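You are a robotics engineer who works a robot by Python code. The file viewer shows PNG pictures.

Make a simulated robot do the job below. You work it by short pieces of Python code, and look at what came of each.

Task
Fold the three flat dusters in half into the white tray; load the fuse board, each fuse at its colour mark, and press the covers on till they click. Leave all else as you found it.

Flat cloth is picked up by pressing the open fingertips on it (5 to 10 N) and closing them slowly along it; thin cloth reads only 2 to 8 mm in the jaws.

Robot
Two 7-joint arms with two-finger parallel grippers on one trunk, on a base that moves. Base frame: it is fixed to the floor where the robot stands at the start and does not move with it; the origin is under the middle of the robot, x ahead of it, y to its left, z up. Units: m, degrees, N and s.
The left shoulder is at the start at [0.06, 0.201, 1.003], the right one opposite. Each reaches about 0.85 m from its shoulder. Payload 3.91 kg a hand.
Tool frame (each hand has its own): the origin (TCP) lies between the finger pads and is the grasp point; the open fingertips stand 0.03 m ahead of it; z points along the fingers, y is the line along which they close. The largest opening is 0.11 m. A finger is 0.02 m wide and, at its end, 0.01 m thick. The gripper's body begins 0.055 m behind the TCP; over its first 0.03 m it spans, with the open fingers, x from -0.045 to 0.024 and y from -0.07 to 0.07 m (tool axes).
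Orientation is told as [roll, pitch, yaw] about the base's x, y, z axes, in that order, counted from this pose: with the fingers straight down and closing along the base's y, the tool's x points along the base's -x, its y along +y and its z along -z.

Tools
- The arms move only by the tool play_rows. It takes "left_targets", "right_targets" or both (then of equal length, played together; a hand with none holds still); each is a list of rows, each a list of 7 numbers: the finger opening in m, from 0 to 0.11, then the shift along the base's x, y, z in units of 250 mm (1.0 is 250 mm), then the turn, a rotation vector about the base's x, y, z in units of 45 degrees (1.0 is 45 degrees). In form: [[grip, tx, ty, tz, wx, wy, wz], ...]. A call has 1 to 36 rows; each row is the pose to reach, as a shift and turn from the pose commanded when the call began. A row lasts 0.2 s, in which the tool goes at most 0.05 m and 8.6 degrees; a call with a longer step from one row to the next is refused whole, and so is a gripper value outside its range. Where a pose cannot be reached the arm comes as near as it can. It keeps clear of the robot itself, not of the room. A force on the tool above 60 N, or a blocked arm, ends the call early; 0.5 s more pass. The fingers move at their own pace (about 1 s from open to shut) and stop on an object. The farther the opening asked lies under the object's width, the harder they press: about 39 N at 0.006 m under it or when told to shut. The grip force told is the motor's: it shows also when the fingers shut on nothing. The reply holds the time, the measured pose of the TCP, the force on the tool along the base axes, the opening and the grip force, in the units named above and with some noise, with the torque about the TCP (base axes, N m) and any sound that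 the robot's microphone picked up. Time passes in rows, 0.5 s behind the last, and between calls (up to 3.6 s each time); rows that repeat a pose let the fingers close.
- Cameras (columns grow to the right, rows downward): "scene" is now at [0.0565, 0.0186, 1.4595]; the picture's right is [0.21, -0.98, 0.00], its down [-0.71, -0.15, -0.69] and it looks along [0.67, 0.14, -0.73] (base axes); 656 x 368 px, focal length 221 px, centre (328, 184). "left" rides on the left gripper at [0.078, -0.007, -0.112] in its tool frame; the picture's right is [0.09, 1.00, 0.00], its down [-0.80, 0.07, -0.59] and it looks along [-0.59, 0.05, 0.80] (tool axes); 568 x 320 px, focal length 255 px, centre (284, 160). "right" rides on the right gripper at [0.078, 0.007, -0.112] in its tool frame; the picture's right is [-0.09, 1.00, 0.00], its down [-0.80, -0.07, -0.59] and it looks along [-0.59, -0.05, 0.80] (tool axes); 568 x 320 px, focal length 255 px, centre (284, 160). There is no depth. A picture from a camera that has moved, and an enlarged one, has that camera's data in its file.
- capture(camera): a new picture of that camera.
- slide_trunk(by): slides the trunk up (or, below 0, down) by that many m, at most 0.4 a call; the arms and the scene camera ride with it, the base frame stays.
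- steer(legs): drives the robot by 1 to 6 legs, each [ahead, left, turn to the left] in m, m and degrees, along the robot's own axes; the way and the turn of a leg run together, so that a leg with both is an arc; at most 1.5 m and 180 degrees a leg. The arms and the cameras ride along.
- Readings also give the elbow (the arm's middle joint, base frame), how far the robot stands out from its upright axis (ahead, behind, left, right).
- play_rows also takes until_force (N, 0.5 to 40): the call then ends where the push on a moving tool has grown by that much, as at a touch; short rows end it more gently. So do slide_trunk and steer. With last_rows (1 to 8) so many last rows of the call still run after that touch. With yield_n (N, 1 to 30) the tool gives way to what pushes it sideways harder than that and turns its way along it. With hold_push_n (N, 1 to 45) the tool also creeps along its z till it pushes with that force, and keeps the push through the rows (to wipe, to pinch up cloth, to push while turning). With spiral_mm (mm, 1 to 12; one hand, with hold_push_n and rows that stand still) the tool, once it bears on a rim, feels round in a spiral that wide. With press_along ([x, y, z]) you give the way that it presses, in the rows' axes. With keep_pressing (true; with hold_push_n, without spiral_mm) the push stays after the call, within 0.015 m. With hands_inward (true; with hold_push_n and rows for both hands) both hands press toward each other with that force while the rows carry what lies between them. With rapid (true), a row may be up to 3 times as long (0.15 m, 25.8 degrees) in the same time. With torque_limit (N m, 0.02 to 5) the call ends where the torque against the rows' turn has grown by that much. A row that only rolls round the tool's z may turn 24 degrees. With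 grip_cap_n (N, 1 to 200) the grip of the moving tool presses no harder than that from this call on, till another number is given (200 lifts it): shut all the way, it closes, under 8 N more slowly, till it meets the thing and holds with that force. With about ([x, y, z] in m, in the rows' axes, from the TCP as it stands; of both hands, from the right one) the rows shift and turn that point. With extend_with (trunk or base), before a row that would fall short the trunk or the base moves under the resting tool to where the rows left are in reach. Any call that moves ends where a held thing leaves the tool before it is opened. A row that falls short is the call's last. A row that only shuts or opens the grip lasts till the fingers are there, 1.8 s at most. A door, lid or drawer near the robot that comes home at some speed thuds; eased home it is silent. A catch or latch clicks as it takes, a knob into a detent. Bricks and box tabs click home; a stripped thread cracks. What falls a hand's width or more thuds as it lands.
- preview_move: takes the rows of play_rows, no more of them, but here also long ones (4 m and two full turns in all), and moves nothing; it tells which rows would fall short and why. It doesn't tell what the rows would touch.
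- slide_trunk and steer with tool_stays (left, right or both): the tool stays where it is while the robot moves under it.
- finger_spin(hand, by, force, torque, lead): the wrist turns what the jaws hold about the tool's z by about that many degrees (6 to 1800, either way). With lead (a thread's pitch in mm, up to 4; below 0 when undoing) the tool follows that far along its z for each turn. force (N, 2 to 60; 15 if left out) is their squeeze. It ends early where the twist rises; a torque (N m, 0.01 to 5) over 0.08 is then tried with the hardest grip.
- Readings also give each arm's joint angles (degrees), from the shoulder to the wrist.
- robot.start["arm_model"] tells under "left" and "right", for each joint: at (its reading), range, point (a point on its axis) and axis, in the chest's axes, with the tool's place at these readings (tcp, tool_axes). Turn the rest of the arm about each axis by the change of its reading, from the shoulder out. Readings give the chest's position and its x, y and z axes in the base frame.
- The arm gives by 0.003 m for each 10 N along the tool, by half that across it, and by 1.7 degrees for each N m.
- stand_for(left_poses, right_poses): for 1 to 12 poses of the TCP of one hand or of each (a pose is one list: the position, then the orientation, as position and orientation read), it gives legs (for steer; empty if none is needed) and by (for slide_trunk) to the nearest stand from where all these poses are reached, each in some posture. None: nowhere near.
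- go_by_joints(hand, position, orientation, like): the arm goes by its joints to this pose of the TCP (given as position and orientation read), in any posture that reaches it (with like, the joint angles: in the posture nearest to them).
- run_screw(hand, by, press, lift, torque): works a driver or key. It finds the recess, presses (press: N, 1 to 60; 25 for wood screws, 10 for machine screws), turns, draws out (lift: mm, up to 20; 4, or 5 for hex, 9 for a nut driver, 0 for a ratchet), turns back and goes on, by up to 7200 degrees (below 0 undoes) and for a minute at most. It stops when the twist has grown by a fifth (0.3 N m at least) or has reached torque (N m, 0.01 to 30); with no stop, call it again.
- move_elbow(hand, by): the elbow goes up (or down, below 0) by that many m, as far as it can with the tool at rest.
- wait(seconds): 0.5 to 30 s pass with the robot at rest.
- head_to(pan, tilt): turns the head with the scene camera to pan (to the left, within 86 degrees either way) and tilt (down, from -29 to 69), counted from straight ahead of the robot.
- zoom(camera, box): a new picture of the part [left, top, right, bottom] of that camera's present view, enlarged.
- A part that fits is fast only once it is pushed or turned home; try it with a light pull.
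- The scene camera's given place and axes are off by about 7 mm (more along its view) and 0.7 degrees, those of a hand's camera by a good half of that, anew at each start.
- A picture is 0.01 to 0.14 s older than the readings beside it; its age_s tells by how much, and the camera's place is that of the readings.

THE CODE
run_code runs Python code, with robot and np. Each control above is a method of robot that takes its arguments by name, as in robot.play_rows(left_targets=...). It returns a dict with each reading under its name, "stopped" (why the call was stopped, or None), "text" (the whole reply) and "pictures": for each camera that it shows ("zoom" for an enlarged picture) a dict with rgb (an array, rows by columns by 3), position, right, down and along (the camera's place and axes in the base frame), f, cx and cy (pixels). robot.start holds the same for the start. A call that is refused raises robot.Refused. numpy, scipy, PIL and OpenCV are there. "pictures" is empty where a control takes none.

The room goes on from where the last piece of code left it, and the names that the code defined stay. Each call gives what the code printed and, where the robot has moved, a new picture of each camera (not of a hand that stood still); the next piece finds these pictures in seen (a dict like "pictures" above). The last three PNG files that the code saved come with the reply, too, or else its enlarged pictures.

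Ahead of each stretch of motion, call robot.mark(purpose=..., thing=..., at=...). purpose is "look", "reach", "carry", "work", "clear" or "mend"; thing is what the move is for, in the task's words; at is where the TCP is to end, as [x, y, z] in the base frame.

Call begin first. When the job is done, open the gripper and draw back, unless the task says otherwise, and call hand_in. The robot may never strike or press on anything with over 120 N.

Request:
begin()

```text
The code runs in /workdir/runs/start0.
time_s: 0.0
left_position: [0.4828, 0.3591, 0.9669]
left_orientation: [0.0, 0.0, -0.1]
left_force: [0.0, 0.0, 0.0]
left_moment: [0.0, 0.0, 0.0]
left_gripper_width: 0.11
left_gripper_force: 0.1
left_joint angles: [8.7, 23.3, -4.4, 84.8, -19.2, 68.5, -6.3]
left_elbow: [0.192, 0.327, 1.287]
right_position: [0.4412, -0.0615, 1.039]
right_orientation: [0.0, 0.0, 0.0]
right_force: [0.0, 0.0, 0.0]
right_moment: [0.0, 0.0, 0.0]
right_gripper_width: 0.11
right_gripper_force: 0.1
right_joint angles: [-27.5, 26.1, 2.7, 87.2, -18.9, 77.7, 35.9]
right_elbow: [0.192, -0.241, 1.311]
trunk travel left (down, up): [-0.447, 0.143]
robot x, y, heading: [0.003, 0.0004, 0.1]
stands out: [0.53, 0.29, 0.43, 0.31]
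chest position: [0.0019, 0.0006, 1.0023]
chest axes: [[1.0, 0.0, -0.0019], [0.0, 1.0, -0.0006], [0.0019, 0.0006, 1.0]]
head pan, tilt: [11.9, 46.6]
at 0 s; pictures: scene, right, left
```

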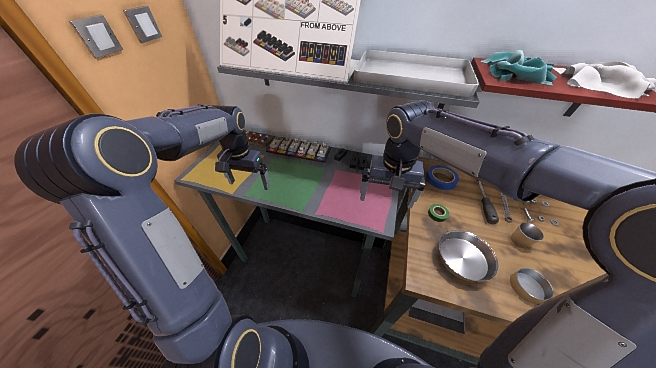

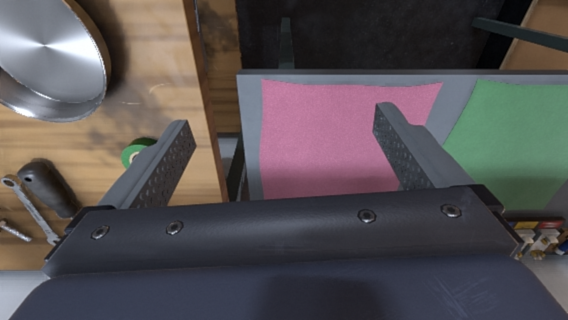

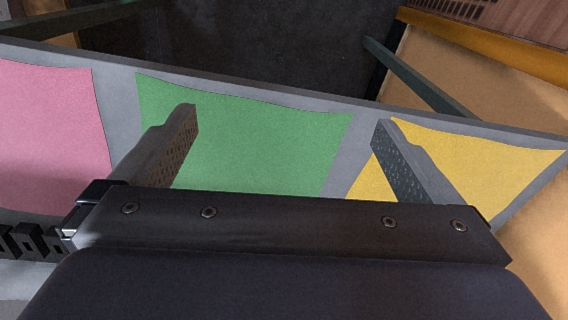

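```python
from PIL import Image
print(robot.start.keys())
for k,v in robot.start['pictures'].items():
    print(k,{a:b for a,b in v.items() if a!='rgb'})
r=robot.zoom(camera='scene',box=[200,0,370,96])
r=robot.zoom(camera='scene',box=[230,110,400,206])
r=robot.zoom(camera='scene',box=[340,20,510,116])
print(r['text'])
print(robot.start['arm_model'])
```

```text
dict_keys(['stopped', 'text', 'time_s', 'left_position', 'left_orientation', 'left_force', 'left_moment', 'left_gripper_width', 'left_gripper_force', 'left_joint angles', 'left_elbow', 'right_position', 'right_orientation', 'right_force', 'right_moment', 'right_gripper_width', 'right_gripper_force', 'right_joint angles', 'right_elbow', 'trunk travel left (down, up)', 'robot x, y, heading', 'stands out', 'chest position', 'chest axes', 'head pan, tilt', 'pictures', 'arm_model'])
scene {'position': array([0.0565, 0.0186, 1.4595]), 'right': array([ 2.062e-01, -9.785e-01,  2.000e-04]), 'down': array([-0.7127, -0.1504, -0.6852]), 'along': array([ 0.6705,  0.1411, -0.7284]), 'f': 221.4, 'cx': 328.0, 'cy': 184.0, 'age_s': 0.052}
right {'position': array([ 0.3637, -0.0545,  1.1503]), 'right': array([ 8.860e-02,  9.961e-01, -1.000e-04]), 'down': array([ 0.801 , -0.0711,  0.5946]), 'along': array([ 0.5922, -0.0527, -0.8041]), 'f': 254.7, 'cx': 284.0, 'cy': 160.0, 'age_s': 0.032}
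left {'position': array([0.4049, 0.3529, 1.0789]), 'right': array([-8.600e-02,  9.963e-01,  4.000e-04]), 'down': array([0.8011, 0.069 , 0.5946]), 'along': array([ 0.5923,  0.0514, -0.8041]), 'f': 254.7, 'cx': 284.0, 'cy': 160.0, 'age_s': 0.034}
3.83 times; it has an f, cx and cy of its own
{'left': {'at': [8.73, 23.28, -4.42, 84.76, -19.2, 68.51, -6.29], 'range': [[-129.0, 129.0], [-84.0, 118.0], [-147.0, 147.0], [2.0, 152.0], [-164.0, 164.0], [-115.0, 115.0], [-172.0, 172.0]], 'point': [[0.0584, 0.1457, -0.1508], [0.0581, 0.2008, 0.0005], [0.0976, 0.2384, 0.086], [0.1896, 0.3261, 0.2855], [0.2821, 0.3362, 0.2492], [0.4786, 0.3576, 0.1721], [0.4788, 0.3577, 0.1021]], 'axis': [[-0.0018, 0.3423, 0.9396], [-0.1512, 0.9287, -0.3386], [-0.389, -0.3708, -0.8433], [-0.2209, 0.9262, -0.3054], [-0.9262, -0.101, 0.3634], [-0.108, 0.9941, 0.0011], [-0.003, -0.0014, 1.0]], 'slides': [False, False, False, False, False, False, False], 'tcp': [0.4792, 0.3579, -0.0329], 'tool_axes': [[-1.0, 0.0015, -0.003], [0.0015, 1.0, 0.0014], [0.003, 0.0014, -1.0]]}, 'right': {'at': [-27.49, 26.12, 2.71, 87.22, -18.93, 77.7, 35.9], 'range': [[-129.0, 129.0], [-84.0, 118.0], [-147.0, 147.0], [2.0, 152.0], [-164.0, 164.0], [-115.0, 115.0], [-172.0, 172.0]], 'point': [[0.0584, -0.1468, -0.1509], [0.0581, -0.202, 0.0002], [0.0975, -0.214, 0.0929], [0.1895, -0.2418, 0.3091], [0.2686, -0.1846, 0.2881], [0.4367, -0.063, 0.2435], [0.4369, -0.063, 0.1735]], 'axis': [[0.0018, 0.3435, -0.9392], [-0.4622, 0.8331, 0.3038], [0.3888, -0.1176, 0.9138], [-0.4994, 0.8066, 0.3163], [0.7922, 0.573, -0.2102], [-0.5862, 0.8102, -0.001], [0.003, 0.0009, -1.0]], 'slides': [False, False, False, False, False, False, False], 'tcp': [0.4373, -0.0628, 0.0385], 'tool_axes': [[-1.0, 0.0002, -0.003], [0.0002, 1.0, 0.0009], [0.003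, 0.0009, -1.0]]}}
at 0 s; pictures: 002_zoom.png, 003_zoom.png, 004_zoom.png
```

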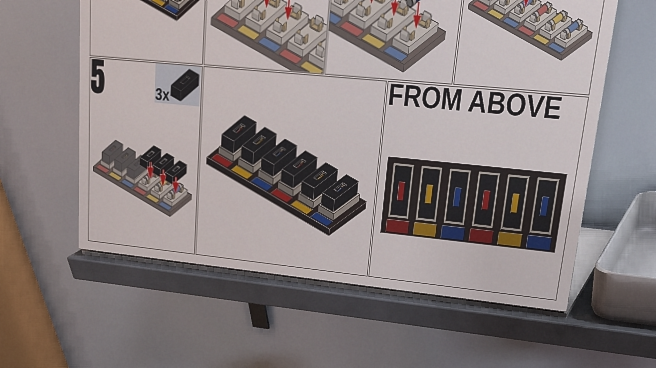

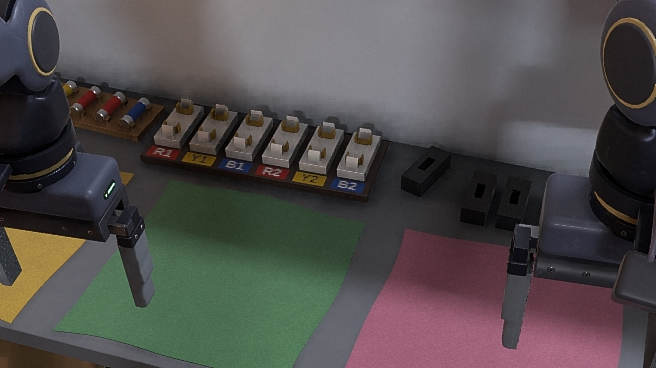

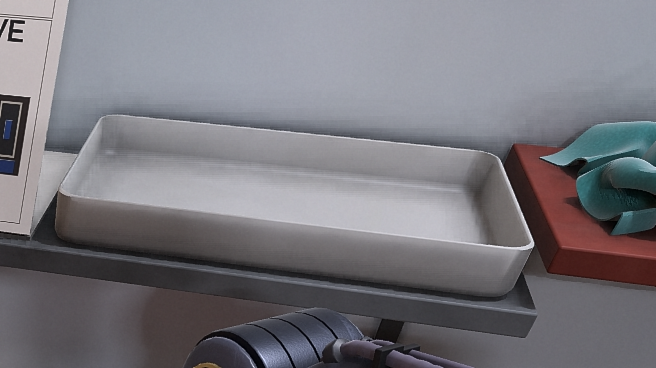

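```python
import pickle
S0=robot.start['pictures']
robot.mark(purpose='look',thing='instruction sheet',at=[0.483,0.359,0.967])
r=robot.head_to(pan=18,tilt=22)
print(r['text'])
S1=robot.capture(camera='scene')['pictures']['scene']
print({a:b for a,b in S1.items() if a!='rgb'})
```

```text
time_s: 1.3
left_position: [0.4828, 0.3596, 0.967]
left_orientation: [0.0, 0.1, -0.1]
left_force: [-0.1, 0.0, 0.0]
left_moment: [0.0, -0.01, 0.0]
left_gripper_width: 0.11
left_gripper_force: 0.1
left_joint angles: [8.8, 23.3, -4.4, 84.7, -19.2, 68.6, -6.4]
left_elbow: [0.192, 0.327, 1.287]
right_position: [0.4415, -0.0616, 1.0389]
right_orientation: [-0.1, 0.1, 0.0]
right_force: [0.0, -0.1, 0.1]
right_moment: [0.01, -0.01, 0.0]
right_gripper_width: 0.11
right_gripper_force: 0.1
right_joint angles: [-27.5, 26.2, 2.7, 87.1, -18.9, 77.8, 35.9]
right_elbow: [0.192, -0.241, 1.311]
trunk travel left (down, up): [-0.447, 0.143]
robot x, y, heading: [0.003, 0.0004, 0.1]
stands out: [0.53, 0.29, 0.43, 0.31]
chest position: [0.0019, 0.0006, 1.0023]
chest axes: [[1.0, 0.0, -0.0019], [0.0, 1.0, -0.0006], [0.0019, 0.0006, 1.0]]
head pan, tilt: [18.0, 22.1]
{'position': array([0.0683, 0.032 , 1.5   ]), 'right': array([ 0.3085, -0.9512,  0.    ]), 'down': array([-0.3592, -0.1165, -0.926 ]), 'along': array([ 0.8808,  0.2857, -0.3776]), 'f': 221.4, 'cx': 328.0, 'cy': 184.0, 'age_s': 0.04}
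at 1 s; pictures: scene
```

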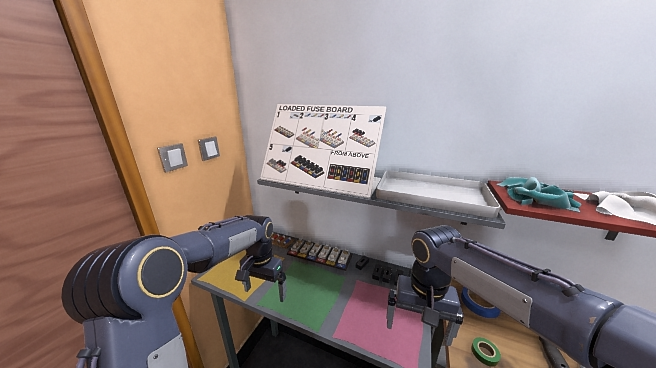

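```python
r=robot.zoom(camera='scene',box=[262,98,392,171])
r=robot.zoom(camera='scene',box=[270,105,335,150])
r=robot.zoom(camera='scene',box=[320,105,390,152])
```

```text
at 1 s; pictures: 008_zoom.png, 009_zoom.png, 010_zoom.png
```

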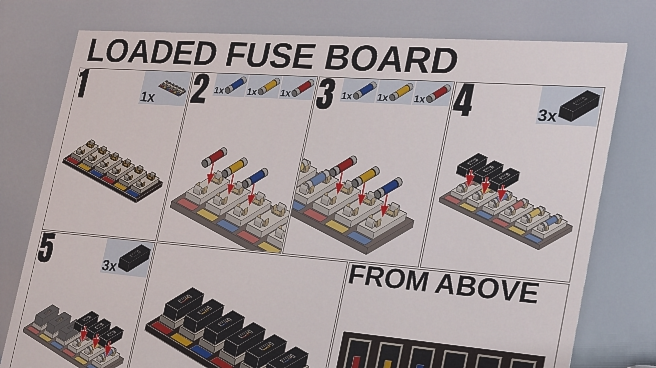

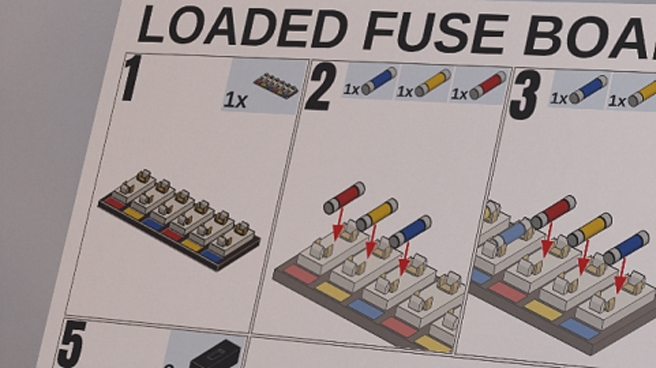

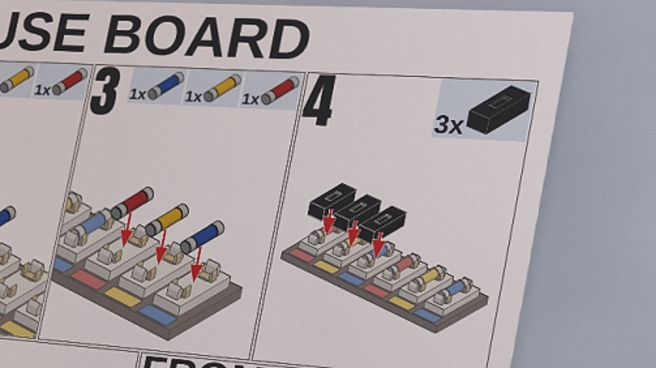

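```python
np.set_printoptions(precision=4,suppress=True,linewidth=160)
def ray(P,u,v):
    d=P['along']+P['right']*(u-P['cx'])/P['f']+P['down']*(v-P['cy'])/P['f']
    return np.array(P['position']),d/np.linalg.norm(d)
def onz(P,u,v,z):
    o,d=ray(P,u,v); return o+d*(z-o[2])/d[2]
def proj(P,X):
    q=np.array(X)-P['position']; z=q@P['along']
    return np.array([P['cx']+P['f']*(q@P['right'])/z,P['cy']+P['f']*(q@P['down'])/z])
def tri(*obs):
    A=np.zeros((3,3));b=np.zeros(3)
    for P,u,v in obs:
        o,d=ray(P,u,v);M=np.eye(3)-np.outer(d,d);A+=M;b+=M@o
    X=np.linalg.solve(A,b)
    return X,[np.round(proj(P,X)-[u,v],1) for P,u,v in obs]
def big(P,name,box=None,s=3):
    im=Image.fromarray(P['rgb'])
    if box: im=im.crop(box)
    im.resize((im.width*s,im.height*s),Image.BICUBIC).save(name)
print(tri((S0['right'],443,83),(S0['left'],92,68)))
print(tri((S0['right'],479,80),(S0['left'],136,73)))
print(tri((S0['right'],443,83),(S0['left'],92,68),(S0['scene'],316,213)))
big(S0['scene'],'a.png',(160,110,480,250),4)
big(S0['left'],'b.png',None,2)
big(S0['right'],'c.png',None,2)
```

```text
(array([0.5064, 0.155 , 0.801 ]), [array([ 0.1, -0.8]), array([0.1, 1.1])])
(array([0.5063, 0.2019, 0.8031]), [array([ 0.1, -0.3]), array([0. , 0.4])])
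(array([0.507 , 0.1563, 0.8032]), [array([1.8, 0.1]), array([0.3, 2.4]), array([0.4, 0.9])])
at 1 s; pictures: a.png, b.png, c.png
```

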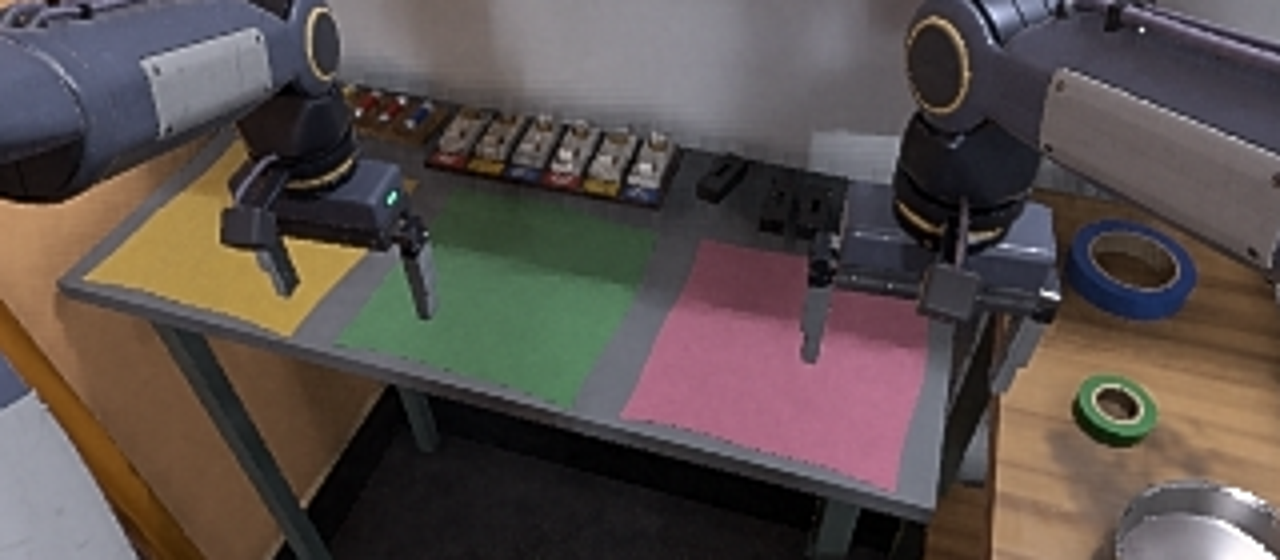

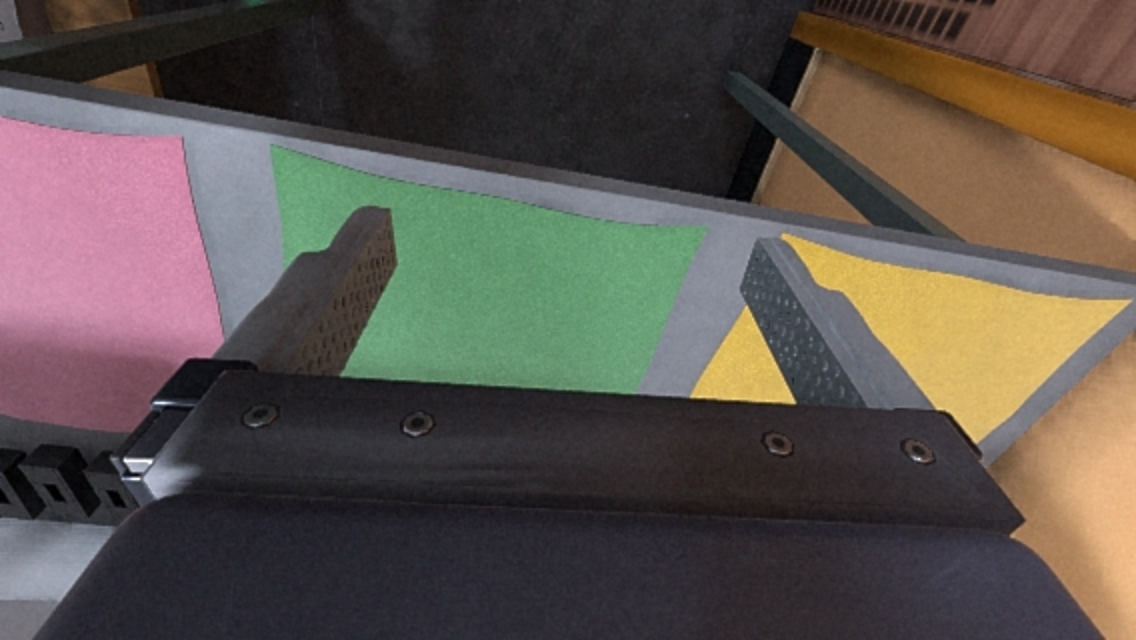

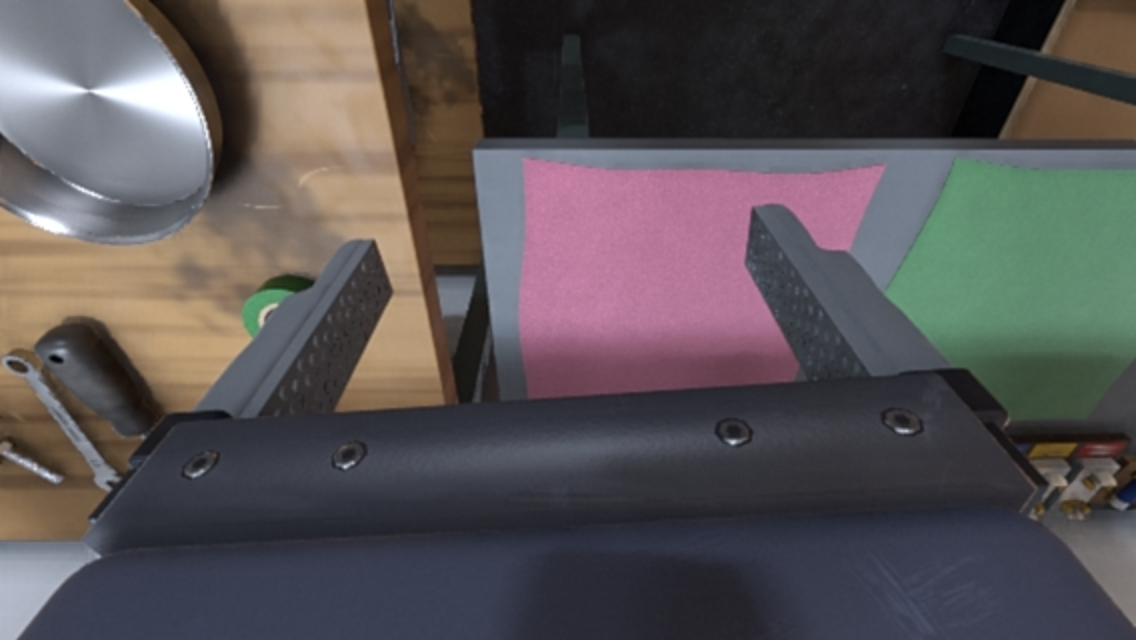

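```python
Z=0.802
def A(u,v): return (160+u/4-0.0,110+v/4-0.0)
sc=S0['scene']
for n,(u,v) in dict(pink_nl=(622,415),pink_nr=(895,490),pink_fl=(702,240),green_nr=(577,405),green_nl=(338,345),green_fl=(463,193),green_fr=(657,238),yel_nr=(292,335),yel_nl=(85,278),yel_fr=(418,182),yel_fl=(243,140),tab_nl=(60,285),tab_nr=(935,510),tab_far=(700,150),board_nl=(427,163),board_nr=(660,205),board_fr=(678,150)).items():
    print(n,onz(sc,*A(u,v),Z))
for n,(u,v) in dict(pink_nl=(92,68),green_nr=(136,73),green_nl=(353,114),yel_nr=(391,117),yel_nl=(566,150),tab=(0,44),tab2=(567,143),pinkfar=(30,212)).items():
    print('L',n,onz(S0['left'],u,v,Z))
for n,(u,v) in dict(pink_nl=(443,83),pink_nr=(261,79),green_nr=(479,80),tab_nr=(237,75),tab=(567,75)).items():
    print('R',n,onz(S0['right'],u,v,Z))
big(S1,'a.png',(240,150,520,260),4)
big(sc,'b.png',(200,30,520,130),4)
```

```text
pink_nl [0.5077 0.1597 0.802 ]
pink_nr [ 0.4804 -0.0849  0.802 ]
pink_fl [0.75   0.1313 0.802 ]
green_nr [0.5101 0.2027 0.802 ]
green_nl [0.5312 0.4491 0.802 ]
green_fl [0.7707 0.4134 0.802 ]
green_fr [0.743  0.1797 0.802 ]
yel_nr [0.5337 0.499  0.802 ]
yel_nl [0.561 0.748 0.802]
yel_fr [0.7785 0.4716 0.802 ]
yel_fl [0.8096 0.7127 0.802 ]
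tab_nl [0.5467 0.7666 0.802 ]
tab_nr [ 0.468  -0.1181  0.802 ]
tab_far [0.9053 0.1628 0.802 ]
board_nl [0.8138 0.4752 0.802 ]
board_nr [0.7969 0.1883 0.802 ]
board_fr [0.8998 0.1888 0.802 ]
L pink_nl [0.5048 0.156  0.802 ]
L green_nr [0.5062 0.2014 0.802 ]
L green_nl [0.5338 0.4467 0.802 ]
L yel_nr [0.5338 0.4932 0.802 ]
L yel_nl [0.5608 0.7385 0.802 ]
L tab [0.4882 0.072  0.802 ]
L tab2 [0.5504 0.7317 0.802 ]
L pinkfar [ 0.7461 -0.0233  0.802 ]
R pink_nl [0.5072 0.1546 0.802 ]
R pink_nr [ 0.4792 -0.0966  0.802 ]
R green_nr [0.5073 0.2029 0.802 ]
R tab_nr [ 0.4709 -0.1284  0.802 ]
R tab [0.5108 0.3199 0.802 ]
at 1 s; pictures: a.png, b.png
```

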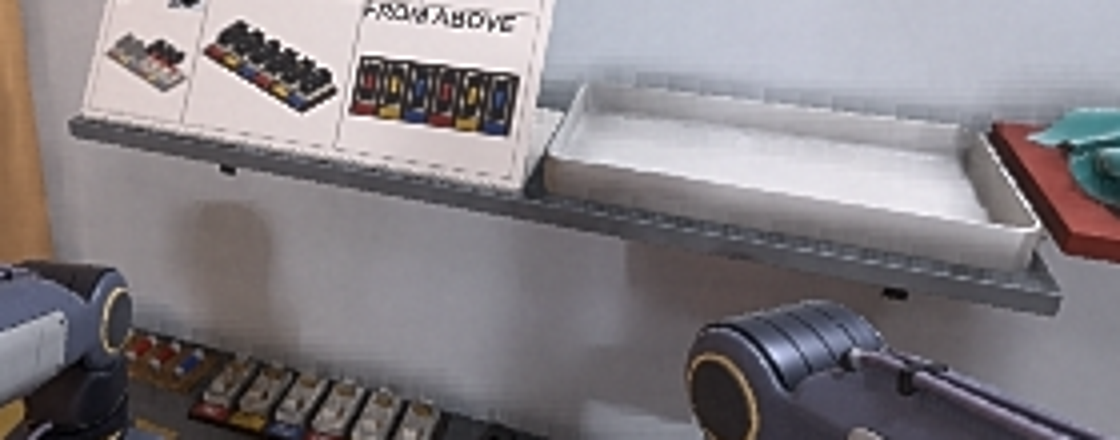

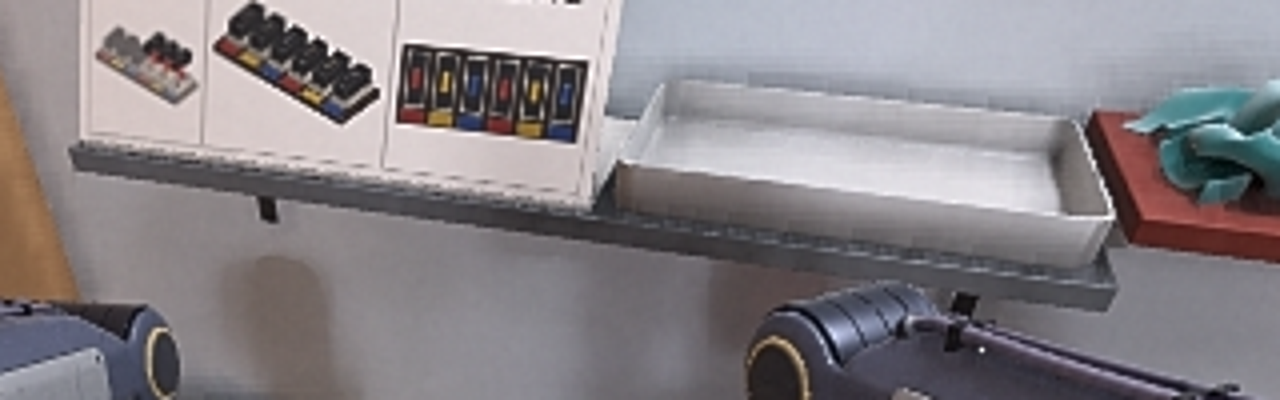

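```python
th=np.radians(-5.25)
eD=np.array([np.cos(th),np.sin(th),0]); eL=np.array([-np.sin(th),np.cos(th),0]); eZ=np.array([0,0,1.])
def T(X): X=np.array(X); return np.array([X@eD,X@eL,X[2]])
def W(d,l,z): return d*eD+l*eL+z*eZ
def ond(P,u,v,d0):
    o,d=ray(P,u,v); return o+d*(d0-o@eD)/(d@eD)
B=lambda u,v:(200+u/4,30+v/4)
C=lambda u,v:(240+u/4,150+v/4)
print(T([0.9053,0.1628,0.8]),T([0.471,-0.128,.8]),T([0.55,0.732,.8]))
pts=dict(shelfL=((72,145),(72,122)),shelfR=((1114,288),(1060,295)),tray_nl=((620,163),(550,155)),tray_nr=((1112,215),(1036,228)),tray_fl=((665,82),(587,83)),tray_fr=((1075,120),(975,125)),red=((1092,112),(993,124)))
for n,(a,b) in pts.items():
    X,e=tri((sc,*B(*a)),(S1,*C(*b)))
    print(n,T(X),e, T(ond(sc,*B(*a),0.89)))
print(T(ond(sc,*B(620,120),0.89)),T(ond(S1,*C(550,110),0.89)))
```

```text
[0.8866 0.245  0.8   ] [ 0.4807 -0.0844  0.8   ] [0.4807 0.7793 0.8   ]
shelfL [0.6278 0.5419 1.2215] [array([-0.6,  0.1]), array([ 0.5, -0.1])] [0.89   0.7759 1.1132]
shelfR [ 0.737  -0.2026  1.1688] [array([ 0.3, -0. ]), array([-0.3,  0. ])] [ 0.89   -0.2526  1.1033]
tray_nl [0.7396 0.1514 1.2122] [array([ 0., -0.]), array([-0.,  0.])] [0.89   0.1796 1.1579]
tray_nr [ 0.7423 -0.1804  1.2135] [array([-0.3,  0.1]), array([ 0.3, -0. ])] [ 0.89   -0.225   1.1609]
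tray_fl [0.937  0.1543 1.2123] [array([-0.,  0.]), array([ 0., -0.])] [0.89   0.1472 1.2255]
tray_fr [ 1.0714 -0.211   1.1749] [array([-0.2,  0.1]), array([ 0.2, -0. ])] [ 0.89   -0.1697  1.2259]
red [ 0.9691 -0.198   1.2108] [array([-0.,  0.]), array([-0., -0.])] [ 0.89   -0.1789  1.2323]
[0.89   0.1828 1.193 ] [0.89   0.1806 1.1955]
at 1 s; pictures: none, as the robot has not moved
```

```python
Z1=robot.zoom(camera='scene',box=[365,150,515,234])['pictures']['zoom']
Z2=robot.zoom(camera='scene',box=[260,220,370,282])['pictures']['zoom']
Z3=robot.zoom(camera='scene',box=[330,235,440,297])['pictures']['zoom']
```

```text
at 1 s; pictures: 011_zoom.png, 012_zoom.png, 013_zoom.png
```

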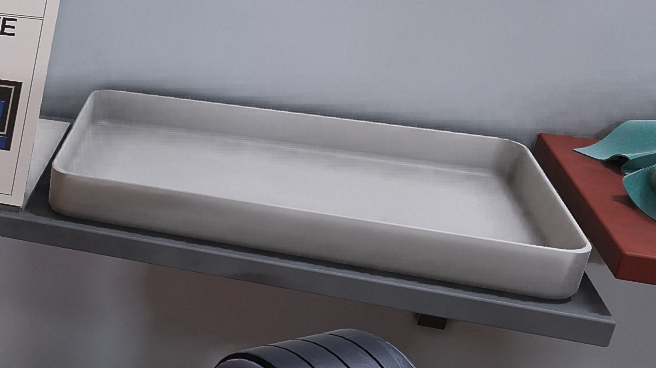

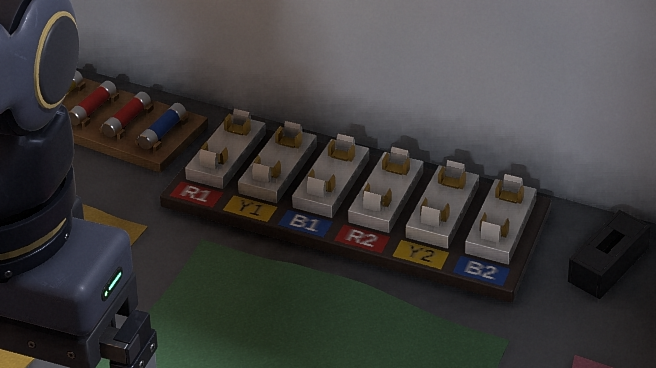

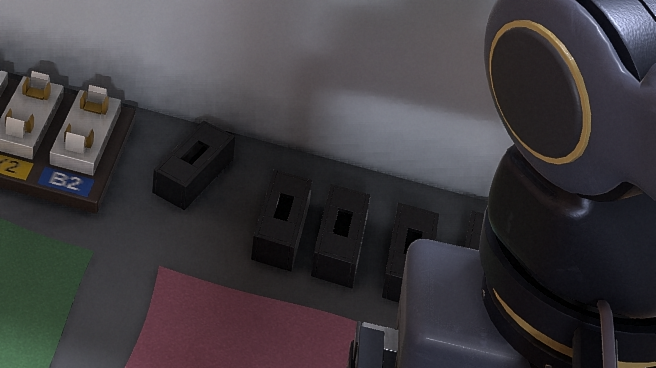

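```python
X,e=tri((sc,438,211),(S0['right'],135,157)); print('tape',T(X),e)
X,e=tri((sc,464,258),(S0['right'],45,45)); print('pan',T(X),e)
for z in (0.80,0.85,0.88):
    print(z,'bench corner',T(onz(sc,404,290,z)),T(onz(sc,410,210,z)),T(onz(sc,490,322,z)),T(onz(S0['right'],183,0,z)),T(onz(S0['right'],220,200,z)))
print('left wall',T(onz(S0['left'],364,98,0)),T(onz(S0['left'],395,22,0)),T(onz(sc,225,272,0)),T(onz(sc,262,218,0)),T(onz(sc,300,232,0)))
print('corner', T(ond(S1,242,180,0.89)),T(ond(S1,230,60,0.89)))
# tray in zoom
for z in (1.215,1.225,1.235):
    print(z,[T(onz(Z1,u,v,z)) for u,v in [(48,170),(92,88),(526,141),(594,254)]])
for z in (1.18,1.19,1.2):
    print('shelf',z,[T(onz(Z1,u,v,z)) for u,v in [(0,218),(614,320),(70,121),(25,206)]])
print('poster top',T(ond(S1,386,107,0.88)),T(ond(S1,277,104,0.88)))
```

```text
tape [ 0.5144 -0.1684  0.9424] [array([ 0.5, -0.8]), array([ 1.1, -2.6])]
pan [ 0.425  -0.2573  0.8762] [array([ 0.9, -0.7]), array([ 2.2, -2.2])]
0.8 bench corner [ 0.3185 -0.1193  0.8   ] [ 0.6109 -0.1209  0.8   ] [ 0.3039 -0.3367  0.8   ] [ 0.3941 -0.1389  0.8   ] [ 0.7228 -0.1438  0.8   ]
0.85 bench corner [ 0.2985 -0.1085  0.85  ] [ 0.5687 -0.1099  0.85  ] [ 0.285  -0.3094  0.85  ] [ 0.3902 -0.1221  0.85  ] [ 0.6721 -0.1263  0.85  ]
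0.88 bench corner [ 0.2865 -0.102   0.88  ] [ 0.5434 -0.1033  0.88  ] [ 0.2736 -0.293   0.88  ] [ 0.3879 -0.112   0.88  ] [ 0.6416 -0.1158  0.88  ]
left wall [0.7541 0.8206 0.    ] [0.4468 0.8267 0.    ] [0.406  0.8417 0.    ] [0.8599 0.818  0.    ] [0.8311 0.4832 0.    ]
corner [0.89   0.8872 1.0772] [0.89   0.8483 1.6336]
1.215 [array([0.7307, 0.1548, 1.215 ]), array([0.9365, 0.1574, 1.215 ]), array([ 0.9386, -0.1825,  1.215 ]), array([ 0.7335, -0.1815,  1.215 ])]
1.225 [array([0.7074, 0.1507, 1.225 ]), array([0.9059, 0.1532, 1.225 ]), array([ 0.9079, -0.1748,  1.225 ]), array([ 0.71  , -0.1738,  1.225 ])]
1.235 [array([0.684 , 0.1466, 1.235 ]), array([0.8753, 0.149 , 1.235 ]), array([ 0.8773, -0.167 ,  1.235 ]), array([ 0.6866, -0.1661,  1.235 ])]
shelf 1.18 [array([0.7087, 0.1831, 1.18  ]), array([ 0.7189, -0.1969,  1.18  ]), array([0.9365, 0.1744, 1.18  ]), array([0.7365, 0.1707, 1.18  ])]
shelf 1.19 [array([0.6885, 0.1785, 1.19  ]), array([ 0.6984, -0.1896,  1.19  ]), array([0.9093, 0.1702, 1.19  ]), array([0.7155, 0.1666, 1.19  ])]
shelf 1.2 [array([0.6684, 0.174 , 1.2   ]), array([ 0.678 , -0.1822,  1.2   ]), array([0.882 , 0.1659, 1.2   ]), array([0.6945, 0.1624, 1.2   ])]
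poster top [0.88   0.1716 1.4579] [0.88   0.6184 1.4604]
at 1 s; pictures: none, as the robot has not moved
```

```python
Z4=robot.zoom(camera='scene',box=[170,205,330,295])['pictures']['zoom']
Z5=robot.zoom(camera='scene',box=[335,220,545,338])['pictures']['zoom']
Z6=robot.zoom(camera='left',box=[330,0,568,134])['pictures']['zoom']
```

```text
at 1 s; pictures: 014_zoom.png, 015_zoom.png, 016_zoom.png
```

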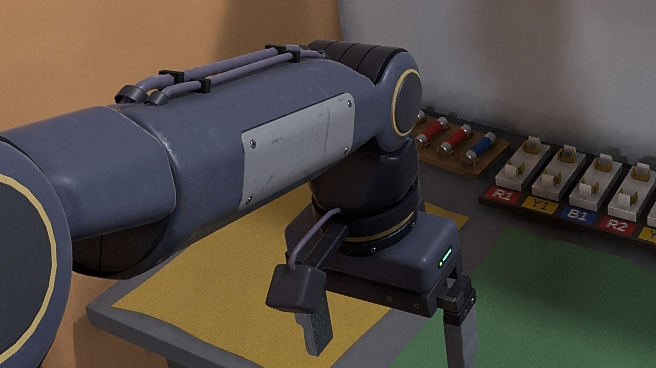

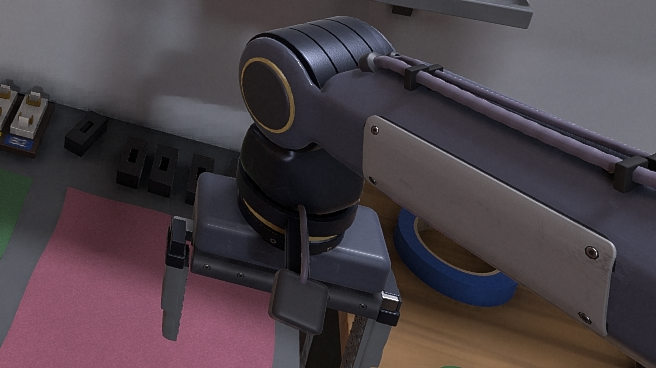

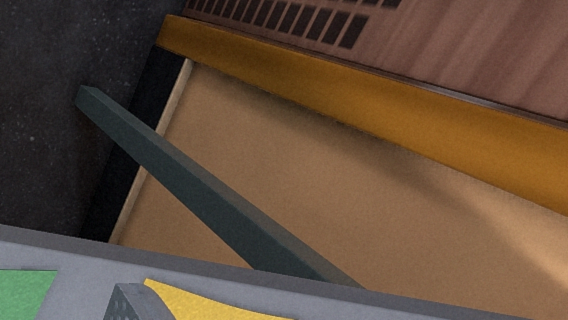

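```python
from scipy.spatial.transform import Rotation as Ro
from scipy.optimize import least_squares
print(T(ond(Z4,337,2,0.89)),T(ond(Z4,341,38,0.89)))
print([T(onz(Z6,u,v,z)) for u,v,z in [(80,225,0),(155,48,0),(110,240,0.08),(183,62,0.08),(122,243,0.08)]])
AM=robot.start['arm_model']
R0=np.diag([-1.,1,-1])
def Rof(o): return Ro.from_euler('xyz',o,degrees=True).as_matrix()@R0
def Oof(R): return Ro.from_matrix(R@R0).as_euler('xyz',degrees=True)
def fk(h,q):
    m=AM[h]; R=np.eye(3); t=np.zeros(3); pts=[]
    for i in range(7):
        p=np.array(m['point'][i]); a=np.array(m['axis'][i]); a=a/np.linalg.norm(a)
        pts.append(R@p+t)
        Ri=Ro.from_rotvec(a*np.radians(q[i]-m['at'][i])).as_matrix()
        t=t+R@(p-Ri@p); R=R@Ri
    return R@np.array(m['tcp'])+t, R@np.array(m['tool_axes']).T, np.array(pts)
def ik(h,p,R,q0,w=0.002):
    lo,hi=np.array(AM[h]['range']).T
    def f(q):
        a,b,_=fk(h,q)
        return np.r_[(a-p)*10,Ro.from_matrix(b@R.T).as_rotvec(),w*np.radians(q-q0)]
    s=least_squares(f,np.clip(q0,lo+1,hi-1),bounds=(lo,hi))
    return s.x,np.linalg.norm(s.fun[:3])/10,np.degrees(np.linalg.norm(s.fun[3:6]))
# tool rotation in table frame: yaw about vertical, then lean forward (fingers toward wall)
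def Rt(yaw,tilt=0,roll=0):
    return Ro.from_euler('z',th).as_matrix()@Ro.from_euler('x',roll,degrees=True).as_matrix()@Ro.from_euler('y',-tilt,degrees=True).as_matrix()@Ro.from_euler('z',yaw,degrees=True).as_matrix()@R0
print(Rt(-90,35))
def pose(d,l,z,yaw,tilt=0): return list(W(d,l,z))+list(Oof(Rt(yaw,tilt)))
Lp=[pose(0.61,0.078+.08,0.83,-90),pose(0.83,0.07,1.34,-90,35),pose(0.73,0.07,1.25,-90,35)]
Rp=[pose(0.61,0.078-.08,0.83,90),pose(0.83,-0.09,1.34,90,35),pose(0.73,-0.09,1.25,90,35)]
print(robot.stand_for(left_poses=Lp,right_poses=Rp)['text'])
print(robot.stand_for(left_poses=Lp[1:],right_poses=Rp[1:])['text'])
print(robot.stand_for(left_poses=Lp[:1],right_poses=Rp[:1])['text'])
```

```text
[0.89   0.8423 0.9348] [0.89   0.8445 0.8793]
[array([0.7371, 0.8118, 0.    ]), array([0.4403, 0.8234, 0.    ]), array([0.7266, 0.8417, 0.08  ]), array([0.445 , 0.8396, 0.08  ]), array([0.7282, 0.8644, 0.08  ])]
[[ 0.0915  0.8157  0.5712]
 [ 0.9958 -0.075  -0.0525]
 [-0.      0.5736 -0.8192]]
legs: None
by: None
legs: None
by: None
legs: [[0.075, 0.075, 0.0]]
by: 0.0
at 1 s; pictures: scene
```

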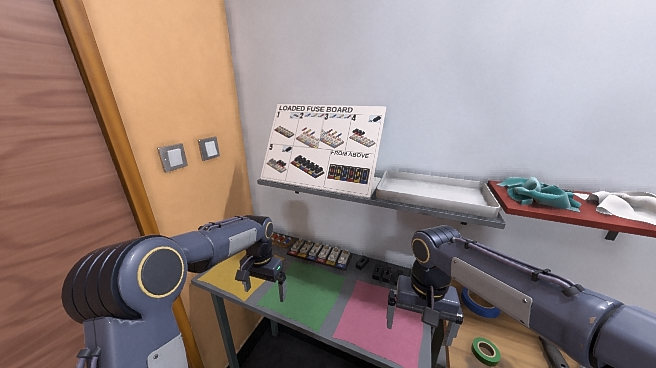

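```python
def chest(bd,bl,hd,cz):
    Rc=Ro.from_euler('z',th+np.radians(hd)).as_matrix()
    return W(bd,bl,cz),Rc
def solve(h,C,p,R,q0=None):
    c,Rc=C
    if q0 is None: q0=np.array(AM[h]['at'],float)
    q,e,ea=ik(h,Rc.T@(p-c),Rc.T@R,q0)
    pts=fk(h,q)[2]@Rc.T+c
    return q,e,ea,pts
def reach(h,C,p,R):
    c,Rc=C; s=c+Rc@np.array(AM[h]['point'][1]); w=p-0.205*R[:,2]
    return np.linalg.norm(w-s)
for bd,bl,hd in [(0,0,0),(0.1,0.1,0),(0.2,0.2,0),(0.2,0.2,-20),(0.15,0.2,-25),(0.25,0.22,-20),(0.2,0.25,-30)]:
  for tilt in (35,50,65):
    C=chest(bd,bl,hd,1.145)
    print(bd,bl,hd,tilt,[round(reach(h,C,W(d,l,z),Rt(y,tilt)),3) for d,z in ((0.82,1.33),(0.73,1.25)) for h,l,y in (('left',0.07,-90),('right',-0.09,90))])
q=np.array(AM['left']['at'],float)
for e in (2,10,20,30,40):
    q[3]=e; P=fk('left',q)[2]; print(e,np.linalg.norm(P[5]-P[1]))
for tilt in (35,50,65):
    Lp=[pose(0.82,0.07,1.33,-90,tilt),pose(0.73,0.07,1.25,-90,tilt)]
    Rp=[pose(0.82,-0.09,1.33,90,tilt),pose(0.73,-0.09,1.25,90,tilt)]
    print(tilt,robot.stand_for(left_poses=Lp,right_poses=Rp)['text'],robot.stand_for(left_poses=Lp)['text'],robot.stand_for(right_poses=Rp)['text'])
```

```text
0 0 0 35 [np.float64(0.746), np.float64(0.743), np.float64(0.631), np.float64(0.628)]
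0 0 0 50 [np.float64(0.695), np.float64(0.692), np.float64(0.581), np.float64(0.578)]
0 0 0 65 [np.float64(0.65), np.float64(0.647), np.float64(0.538), np.float64(0.534)]
0.1 0.1 0 35 [np.float64(0.688), np.float64(0.649), np.float64(0.578), np.float64(0.53)]
0.1 0.1 0 50 [np.float64(0.639), np.float64(0.596), np.float64(0.53), np.float64(0.478)]
0.1 0.1 0 65 [np.float64(0.595), np.float64(0.548), np.float64(0.489), np.float64(0.431)]
0.2 0.2 0 35 [np.float64(0.657), np.float64(0.574), np.float64(0.556), np.float64(0.456)]
0.2 0.2 0 50 [np.float64(0.611), np.float64(0.521), np.float64(0.514), np.float64(0.404)]
0.2 0.2 0 65 [np.float64(0.57), np.float64(0.472), np.float64(0.477), np.float64(0.355)]
0.2 0.2 -20 35 [np.float64(0.598), np.float64(0.631), np.float64(0.497), np.float64(0.513)]
0.2 0.2 -20 50 [np.float64(0.552), np.float64(0.578), np.float64(0.455), np.float64(0.461)]
0.2 0.2 -20 65 [np.float64(0.509), np.float64(0.531), np.float64(0.418), np.float64(0.414)]
0.15 0.2 -25 35 [np.float64(0.616), np.float64(0.688), np.float64(0.512), np.float64(0.571)]
0.15 0.2 -25 50 [np.float64(0.569), np.float64(0.636), np.float64(0.469), np.float64(0.52)]
0.15 0.2 -25 65 [np.float64(0.526), np.float64(0.59), np.float64(0.43), np.float64(0.475)]
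0.25 0.22 -20 35 [np.float64(0.578), np.float64(0.594), np.float64(0.483), np.float64(0.476)]
0.25 0.22 -20 50 [np.float64(0.534), np.float64(0.541), np.float64(0.444), np.float64(0.424)]
0.25 0.22 -20 65 [np.float64(0.493), np.float64(0.493), np.float64(0.409), np.float64(0.377)]
0.2 0.25 -30 35 [np.float64(0.594), np.float64(0.67), np.float64(0.498), np.float64(0.554)]
0.2 0.25 -30 50 [np.float64(0.551), np.float64(0.619), np.float64(0.459), np.float64(0.504)]
0.2 0.25 -30 65 [np.float64(0.509), np.float64(0.572), np.float64(0.424), np.float64(0.459)]
2 0.6499078888819602
10 0.6475372154142714
20 0.6401475242392727
30 0.6278941734161806
40 0.6108709135127021
35 legs: None
by: None legs: [[0.225, 0.15, 0.0], [0.0, 0.0, -60.0]]
by: 0.1 legs: [[0.3, 0.225, 0.0], [0.0, 0.0, 15.0]]
by: 0.1
50 legs: [[0.225, 0.15, 0.0], [0.0, 0.0, -30.0]]
by: 0.1 legs: [[0.225, 0.15, 0.0], [0.0, 0.0, -30.0]]
by: 0.1 legs: [[0.225, 0.15, 0.0]]
by: 0.1
65 legs: [[0.225, 0.15, 0.0], [0.0, 0.0, -30.0]]
by: 0.1 legs: [[0.225, 0.15, 0.0], [0.0, 0.0, -30.0]]
by: 0.1 legs: [[0.15, 0.15, 0.0]]
by: 0.1
at 1 s; pictures: scene
```

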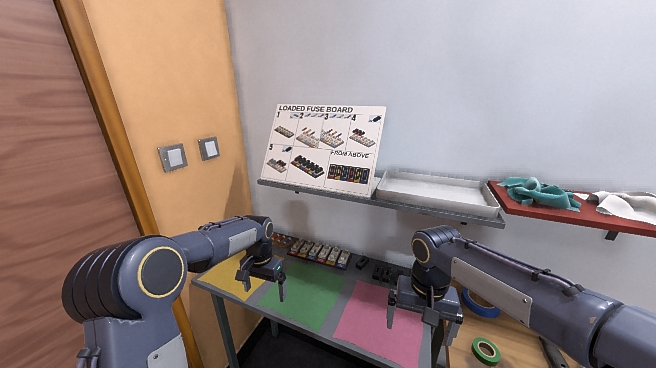

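```python
import cv2
def ortho(P,d0,d1,l0,l1,z,res=0.001,grid=0.05):
    # top view: up = away from robot, right = -l
    H=int(round((d1-d0)/res));Wd=int(round((l1-l0)/res))
    dd,ll=np.meshgrid(d1-(np.arange(H)+.5)*res,l1-(np.arange(Wd)+.5)*res,indexing='ij')
    X=dd[...,None]*eD+ll[...,None]*eL+z*eZ
    q=X-np.array(P['position']); zz=q@P['along']
    u=P['cx']+P['f']*(q@P['right'])/zz-0.5; v=P['cy']+P['f']*(q@P['down'])/zz-0.5
    u[zz<=0]=-10
    im=cv2.remap(np.ascontiguousarray(P['rgb']),u.astype('f4'),v.astype('f4'),cv2.INTER_CUBIC)
    if grid:
        ov=im.copy()
        for d in np.arange(np.ceil(d0/grid-1e-9)*grid,d1,grid):
            y=int(round((d1-d)/res)); cv2.line(ov,(0,y),(Wd,y),(0,255,255),1)
        for l in np.arange(np.ceil(l0/grid-1e-9)*grid,l1,grid):
            x=int(round((l1-l)/res)); cv2.line(ov,(x,0),(x,H),(0,255,255),1)
        im=cv2.addWeighted(im,.75,ov,.25,0)
        for d in np.arange(np.ceil(d0/grid-1e-9)*grid,d1,grid):
            cv2.putText(im,'%.2f'%d,(2,int((d1-d)/res)-2),0,0.4,(255,255,0),1)
        for l in np.arange(np.ceil(l0/grid-1e-9)*grid,l1,grid):
            cv2.putText(im,'%.2f'%l,(int((l1-l)/res)+2,H-4),0,0.4,(255,255,0),1)
    return im
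def sv(im,n): Image.fromarray(im).save(n)
sv(ortho(sc,0.45,0.92,-0.15,0.85,Z,0.0008),'a.png')
sv(ortho(S0['left'],0.45,0.92,-0.15,0.85,Z,0.0008),'b.png')
sv(ortho(S0['right'],0.45,0.92,-0.15,0.85,Z,0.0008),'c.png')
```

```text
at 1 s; pictures: a.png, b.png, c.png
```

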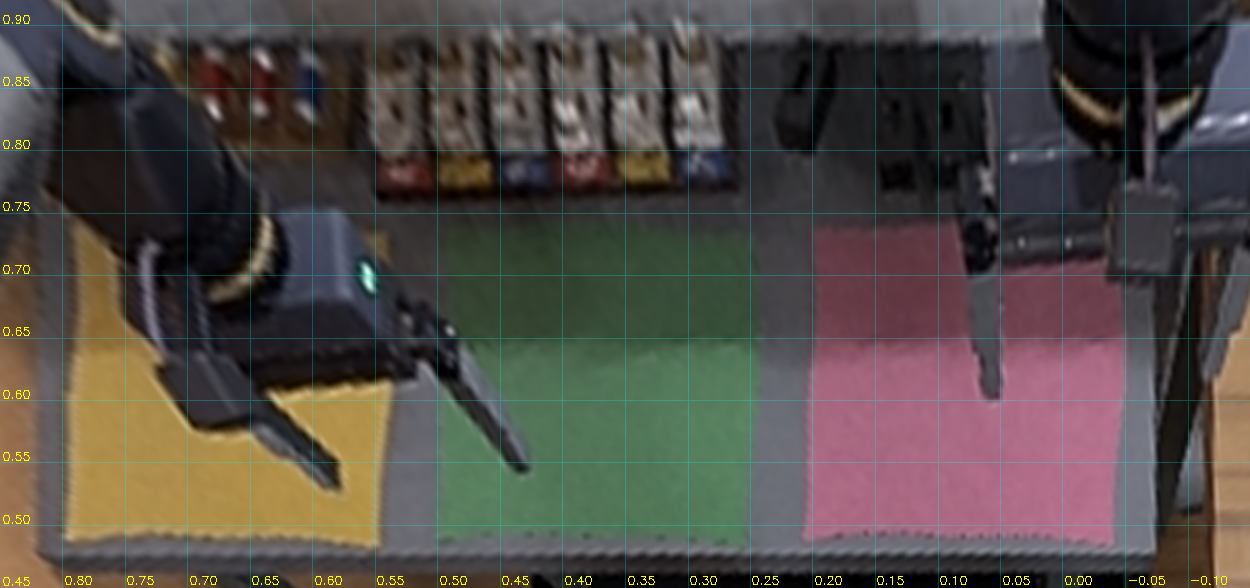

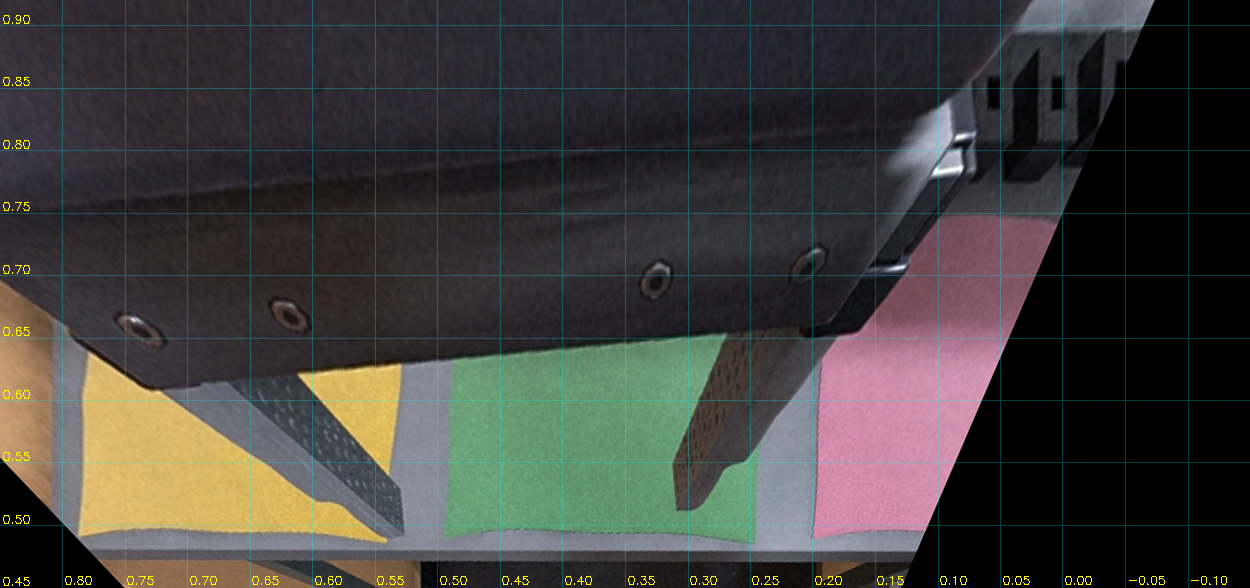

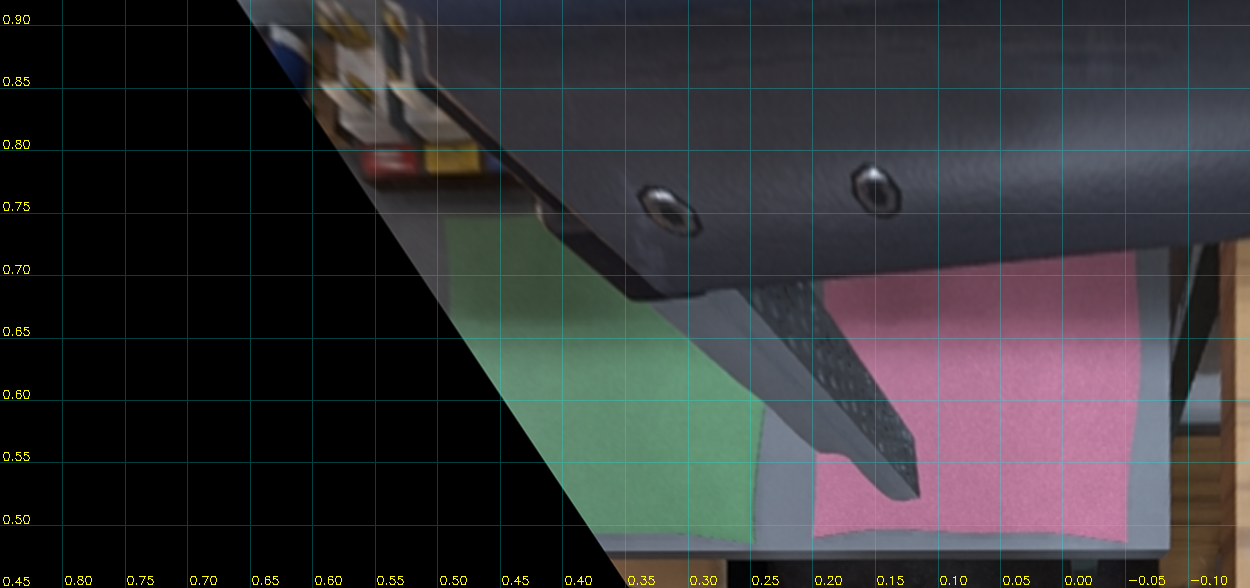

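```python
from scipy.spatial.transform import Slerp
from scipy.interpolate import PchipInterpolator
ST={'last':robot.start}
CMD={h:[np.array(robot.start[h+'_position']),Rof(robot.start[h+'_orientation']),0.11] for h in ('left','right')}
def meas(h,r=None):
    r=r or ST['last']; return np.array(r[h+'_position']),Rof(r[h+'_orientation'])
def sync(h=None):
    for k in ([h] if h else ['left','right']):
        p,R=meas(k); CMD[k][0]=p; CMD[k][1]=R
def brief(r):
    ST['last']=r
    print('t',r['time_s'],'stopped',r['stopped'],'base',r['robot x, y, heading'],'chestz',r['chest position'][2])
    for h in ('left','right'):
        p,R=meas(h,r)
        print(' ',h,'T',T(p),'ori',r[h+'_orientation'],'F',r[h+'_force'],'M',r[h+'_moment'],'w',r[h+'_gripper_width'],r[h+'_gripper_force'],'q',r[h+'_joint angles'],'elb',T(r[h+'_elbow']))
    known=('time_s','left_','right_','trunk travel','robot x','stands out','chest','head pan')
    ex=[l for l in r['text'].split('\n') if not l.startswith(known)]
    if ex: print('  >>',' | '.join(ex))
def plan(wps,step=0.04,astep=7.0,ease=True,n=None):
    """wps: {hand:[(p,R,g),...]} same count; smooth path through them from CMD; returns absolute poses per row"""
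    hs=list(wps); K=len(wps[hs[0]])
    P={h:[tuple(CMD[h])]+[(np.array(p),R,g) for p,R,g in wps[h]] for h in hs}
    seg=[max(max(np.linalg.norm(P[h][i+1][0]-P[h][i][0])/step,np.degrees(Ro.from_matrix(P[h][i+1][1]@P[h][i][1].T).magnitude())/astep) for h in hs) for i in range(K)]
    seg=np.maximum(seg,0.3); s=np.r_[0,np.cumsum(seg)]
    N=n or int(np.ceil(s[-1]))+(1 if ease else 0)
    while True:
        v=np.ones(N)
        if ease and N>=3: v[0]=0.6; v[-1]=0.4
        ss=np.cumsum(v)/v.sum()*s[-1]; ss[-1]=s[-1]
        out={}; ok=True
        for h in hs:
            pp=np.array([w[0] for w in P[h]])
            Tp=np.array([T(x) for x in pp])
            pos=PchipInterpolator(s,Tp)(ss) if K>1 else Tp[0]+np.outer(ss/s[-1],Tp[1]-Tp[0])
            pos=np.array([W(*x) for x in pos])
            Rs=Slerp(s,Ro.from_matrix([w[1] for w in P[h]]))(np.clip(ss,0,s[-1]))
            gs=np.interp(ss,s,[w[2] for w in P[h]])
            out[h]=[(pos[i],Rs[i].as_matrix(),float(gs[i])) for i in range(N)]
            prev=P[h][0]
            for w in out[h]:
                if np.linalg.norm(w[0]-prev[0])>0.049 or np.degrees(Ro.from_matrix(w[1]@prev[1].T).magnitude())>8.4: ok=False
                prev=w
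        if ok: return out
        N+=1
def torows(h,L):
    p0,Rr,_=CMD[h]
    return [[float(np.clip(g,0,0.11))]+[float(x) for x in (p-p0)/0.25]+[float(x) for x in Ro.from_matrix(R@Rr.T).as_rotvec()/(np.pi/4)] for p,R,g in L]
def prev(pl):
    r=robot.preview_move(**{h+'_targets':torows(h,L) for h,L in pl.items()}); print(len(next(iter(pl.values()))),'rows:',r['text']); return r
def play(pl,**kw):
    r=robot.play_rows(**{h+'_targets':torows(h,L) for h,L in pl.items()},**kw)
    brief(r)
    for h,L in pl.items():
        CMD[h]=list(L[-1])
        if r['stopped'] or 'hold_push_n' in kw or 'yield_n' in kw: sync(h)
    return r
def wp(d,l,z,yaw,tilt=0,g=0.11,roll=0): return (W(d,l,z),Rt(yaw,tilt,roll),g)
HS=0.075; G0=0.06
def both(d,lc,z,tilt=0,g=0.0,hs=None):
    hs=hs or HS
    return wp(d,lc+hs,z,-90,tilt,g),wp(d,lc-hs,z,90,tilt,g)
def two(*L): return {'left':[a for a,b in L],'right':[b for a,b in L]}
pl=plan(two(both(0.618,0.071,0.885,0,G0),both(0.618,0.071,0.85,0,G0)))
prev(pl)
```

```text
16 rows: every row is in reach
at 1 s; pictures: scene
```

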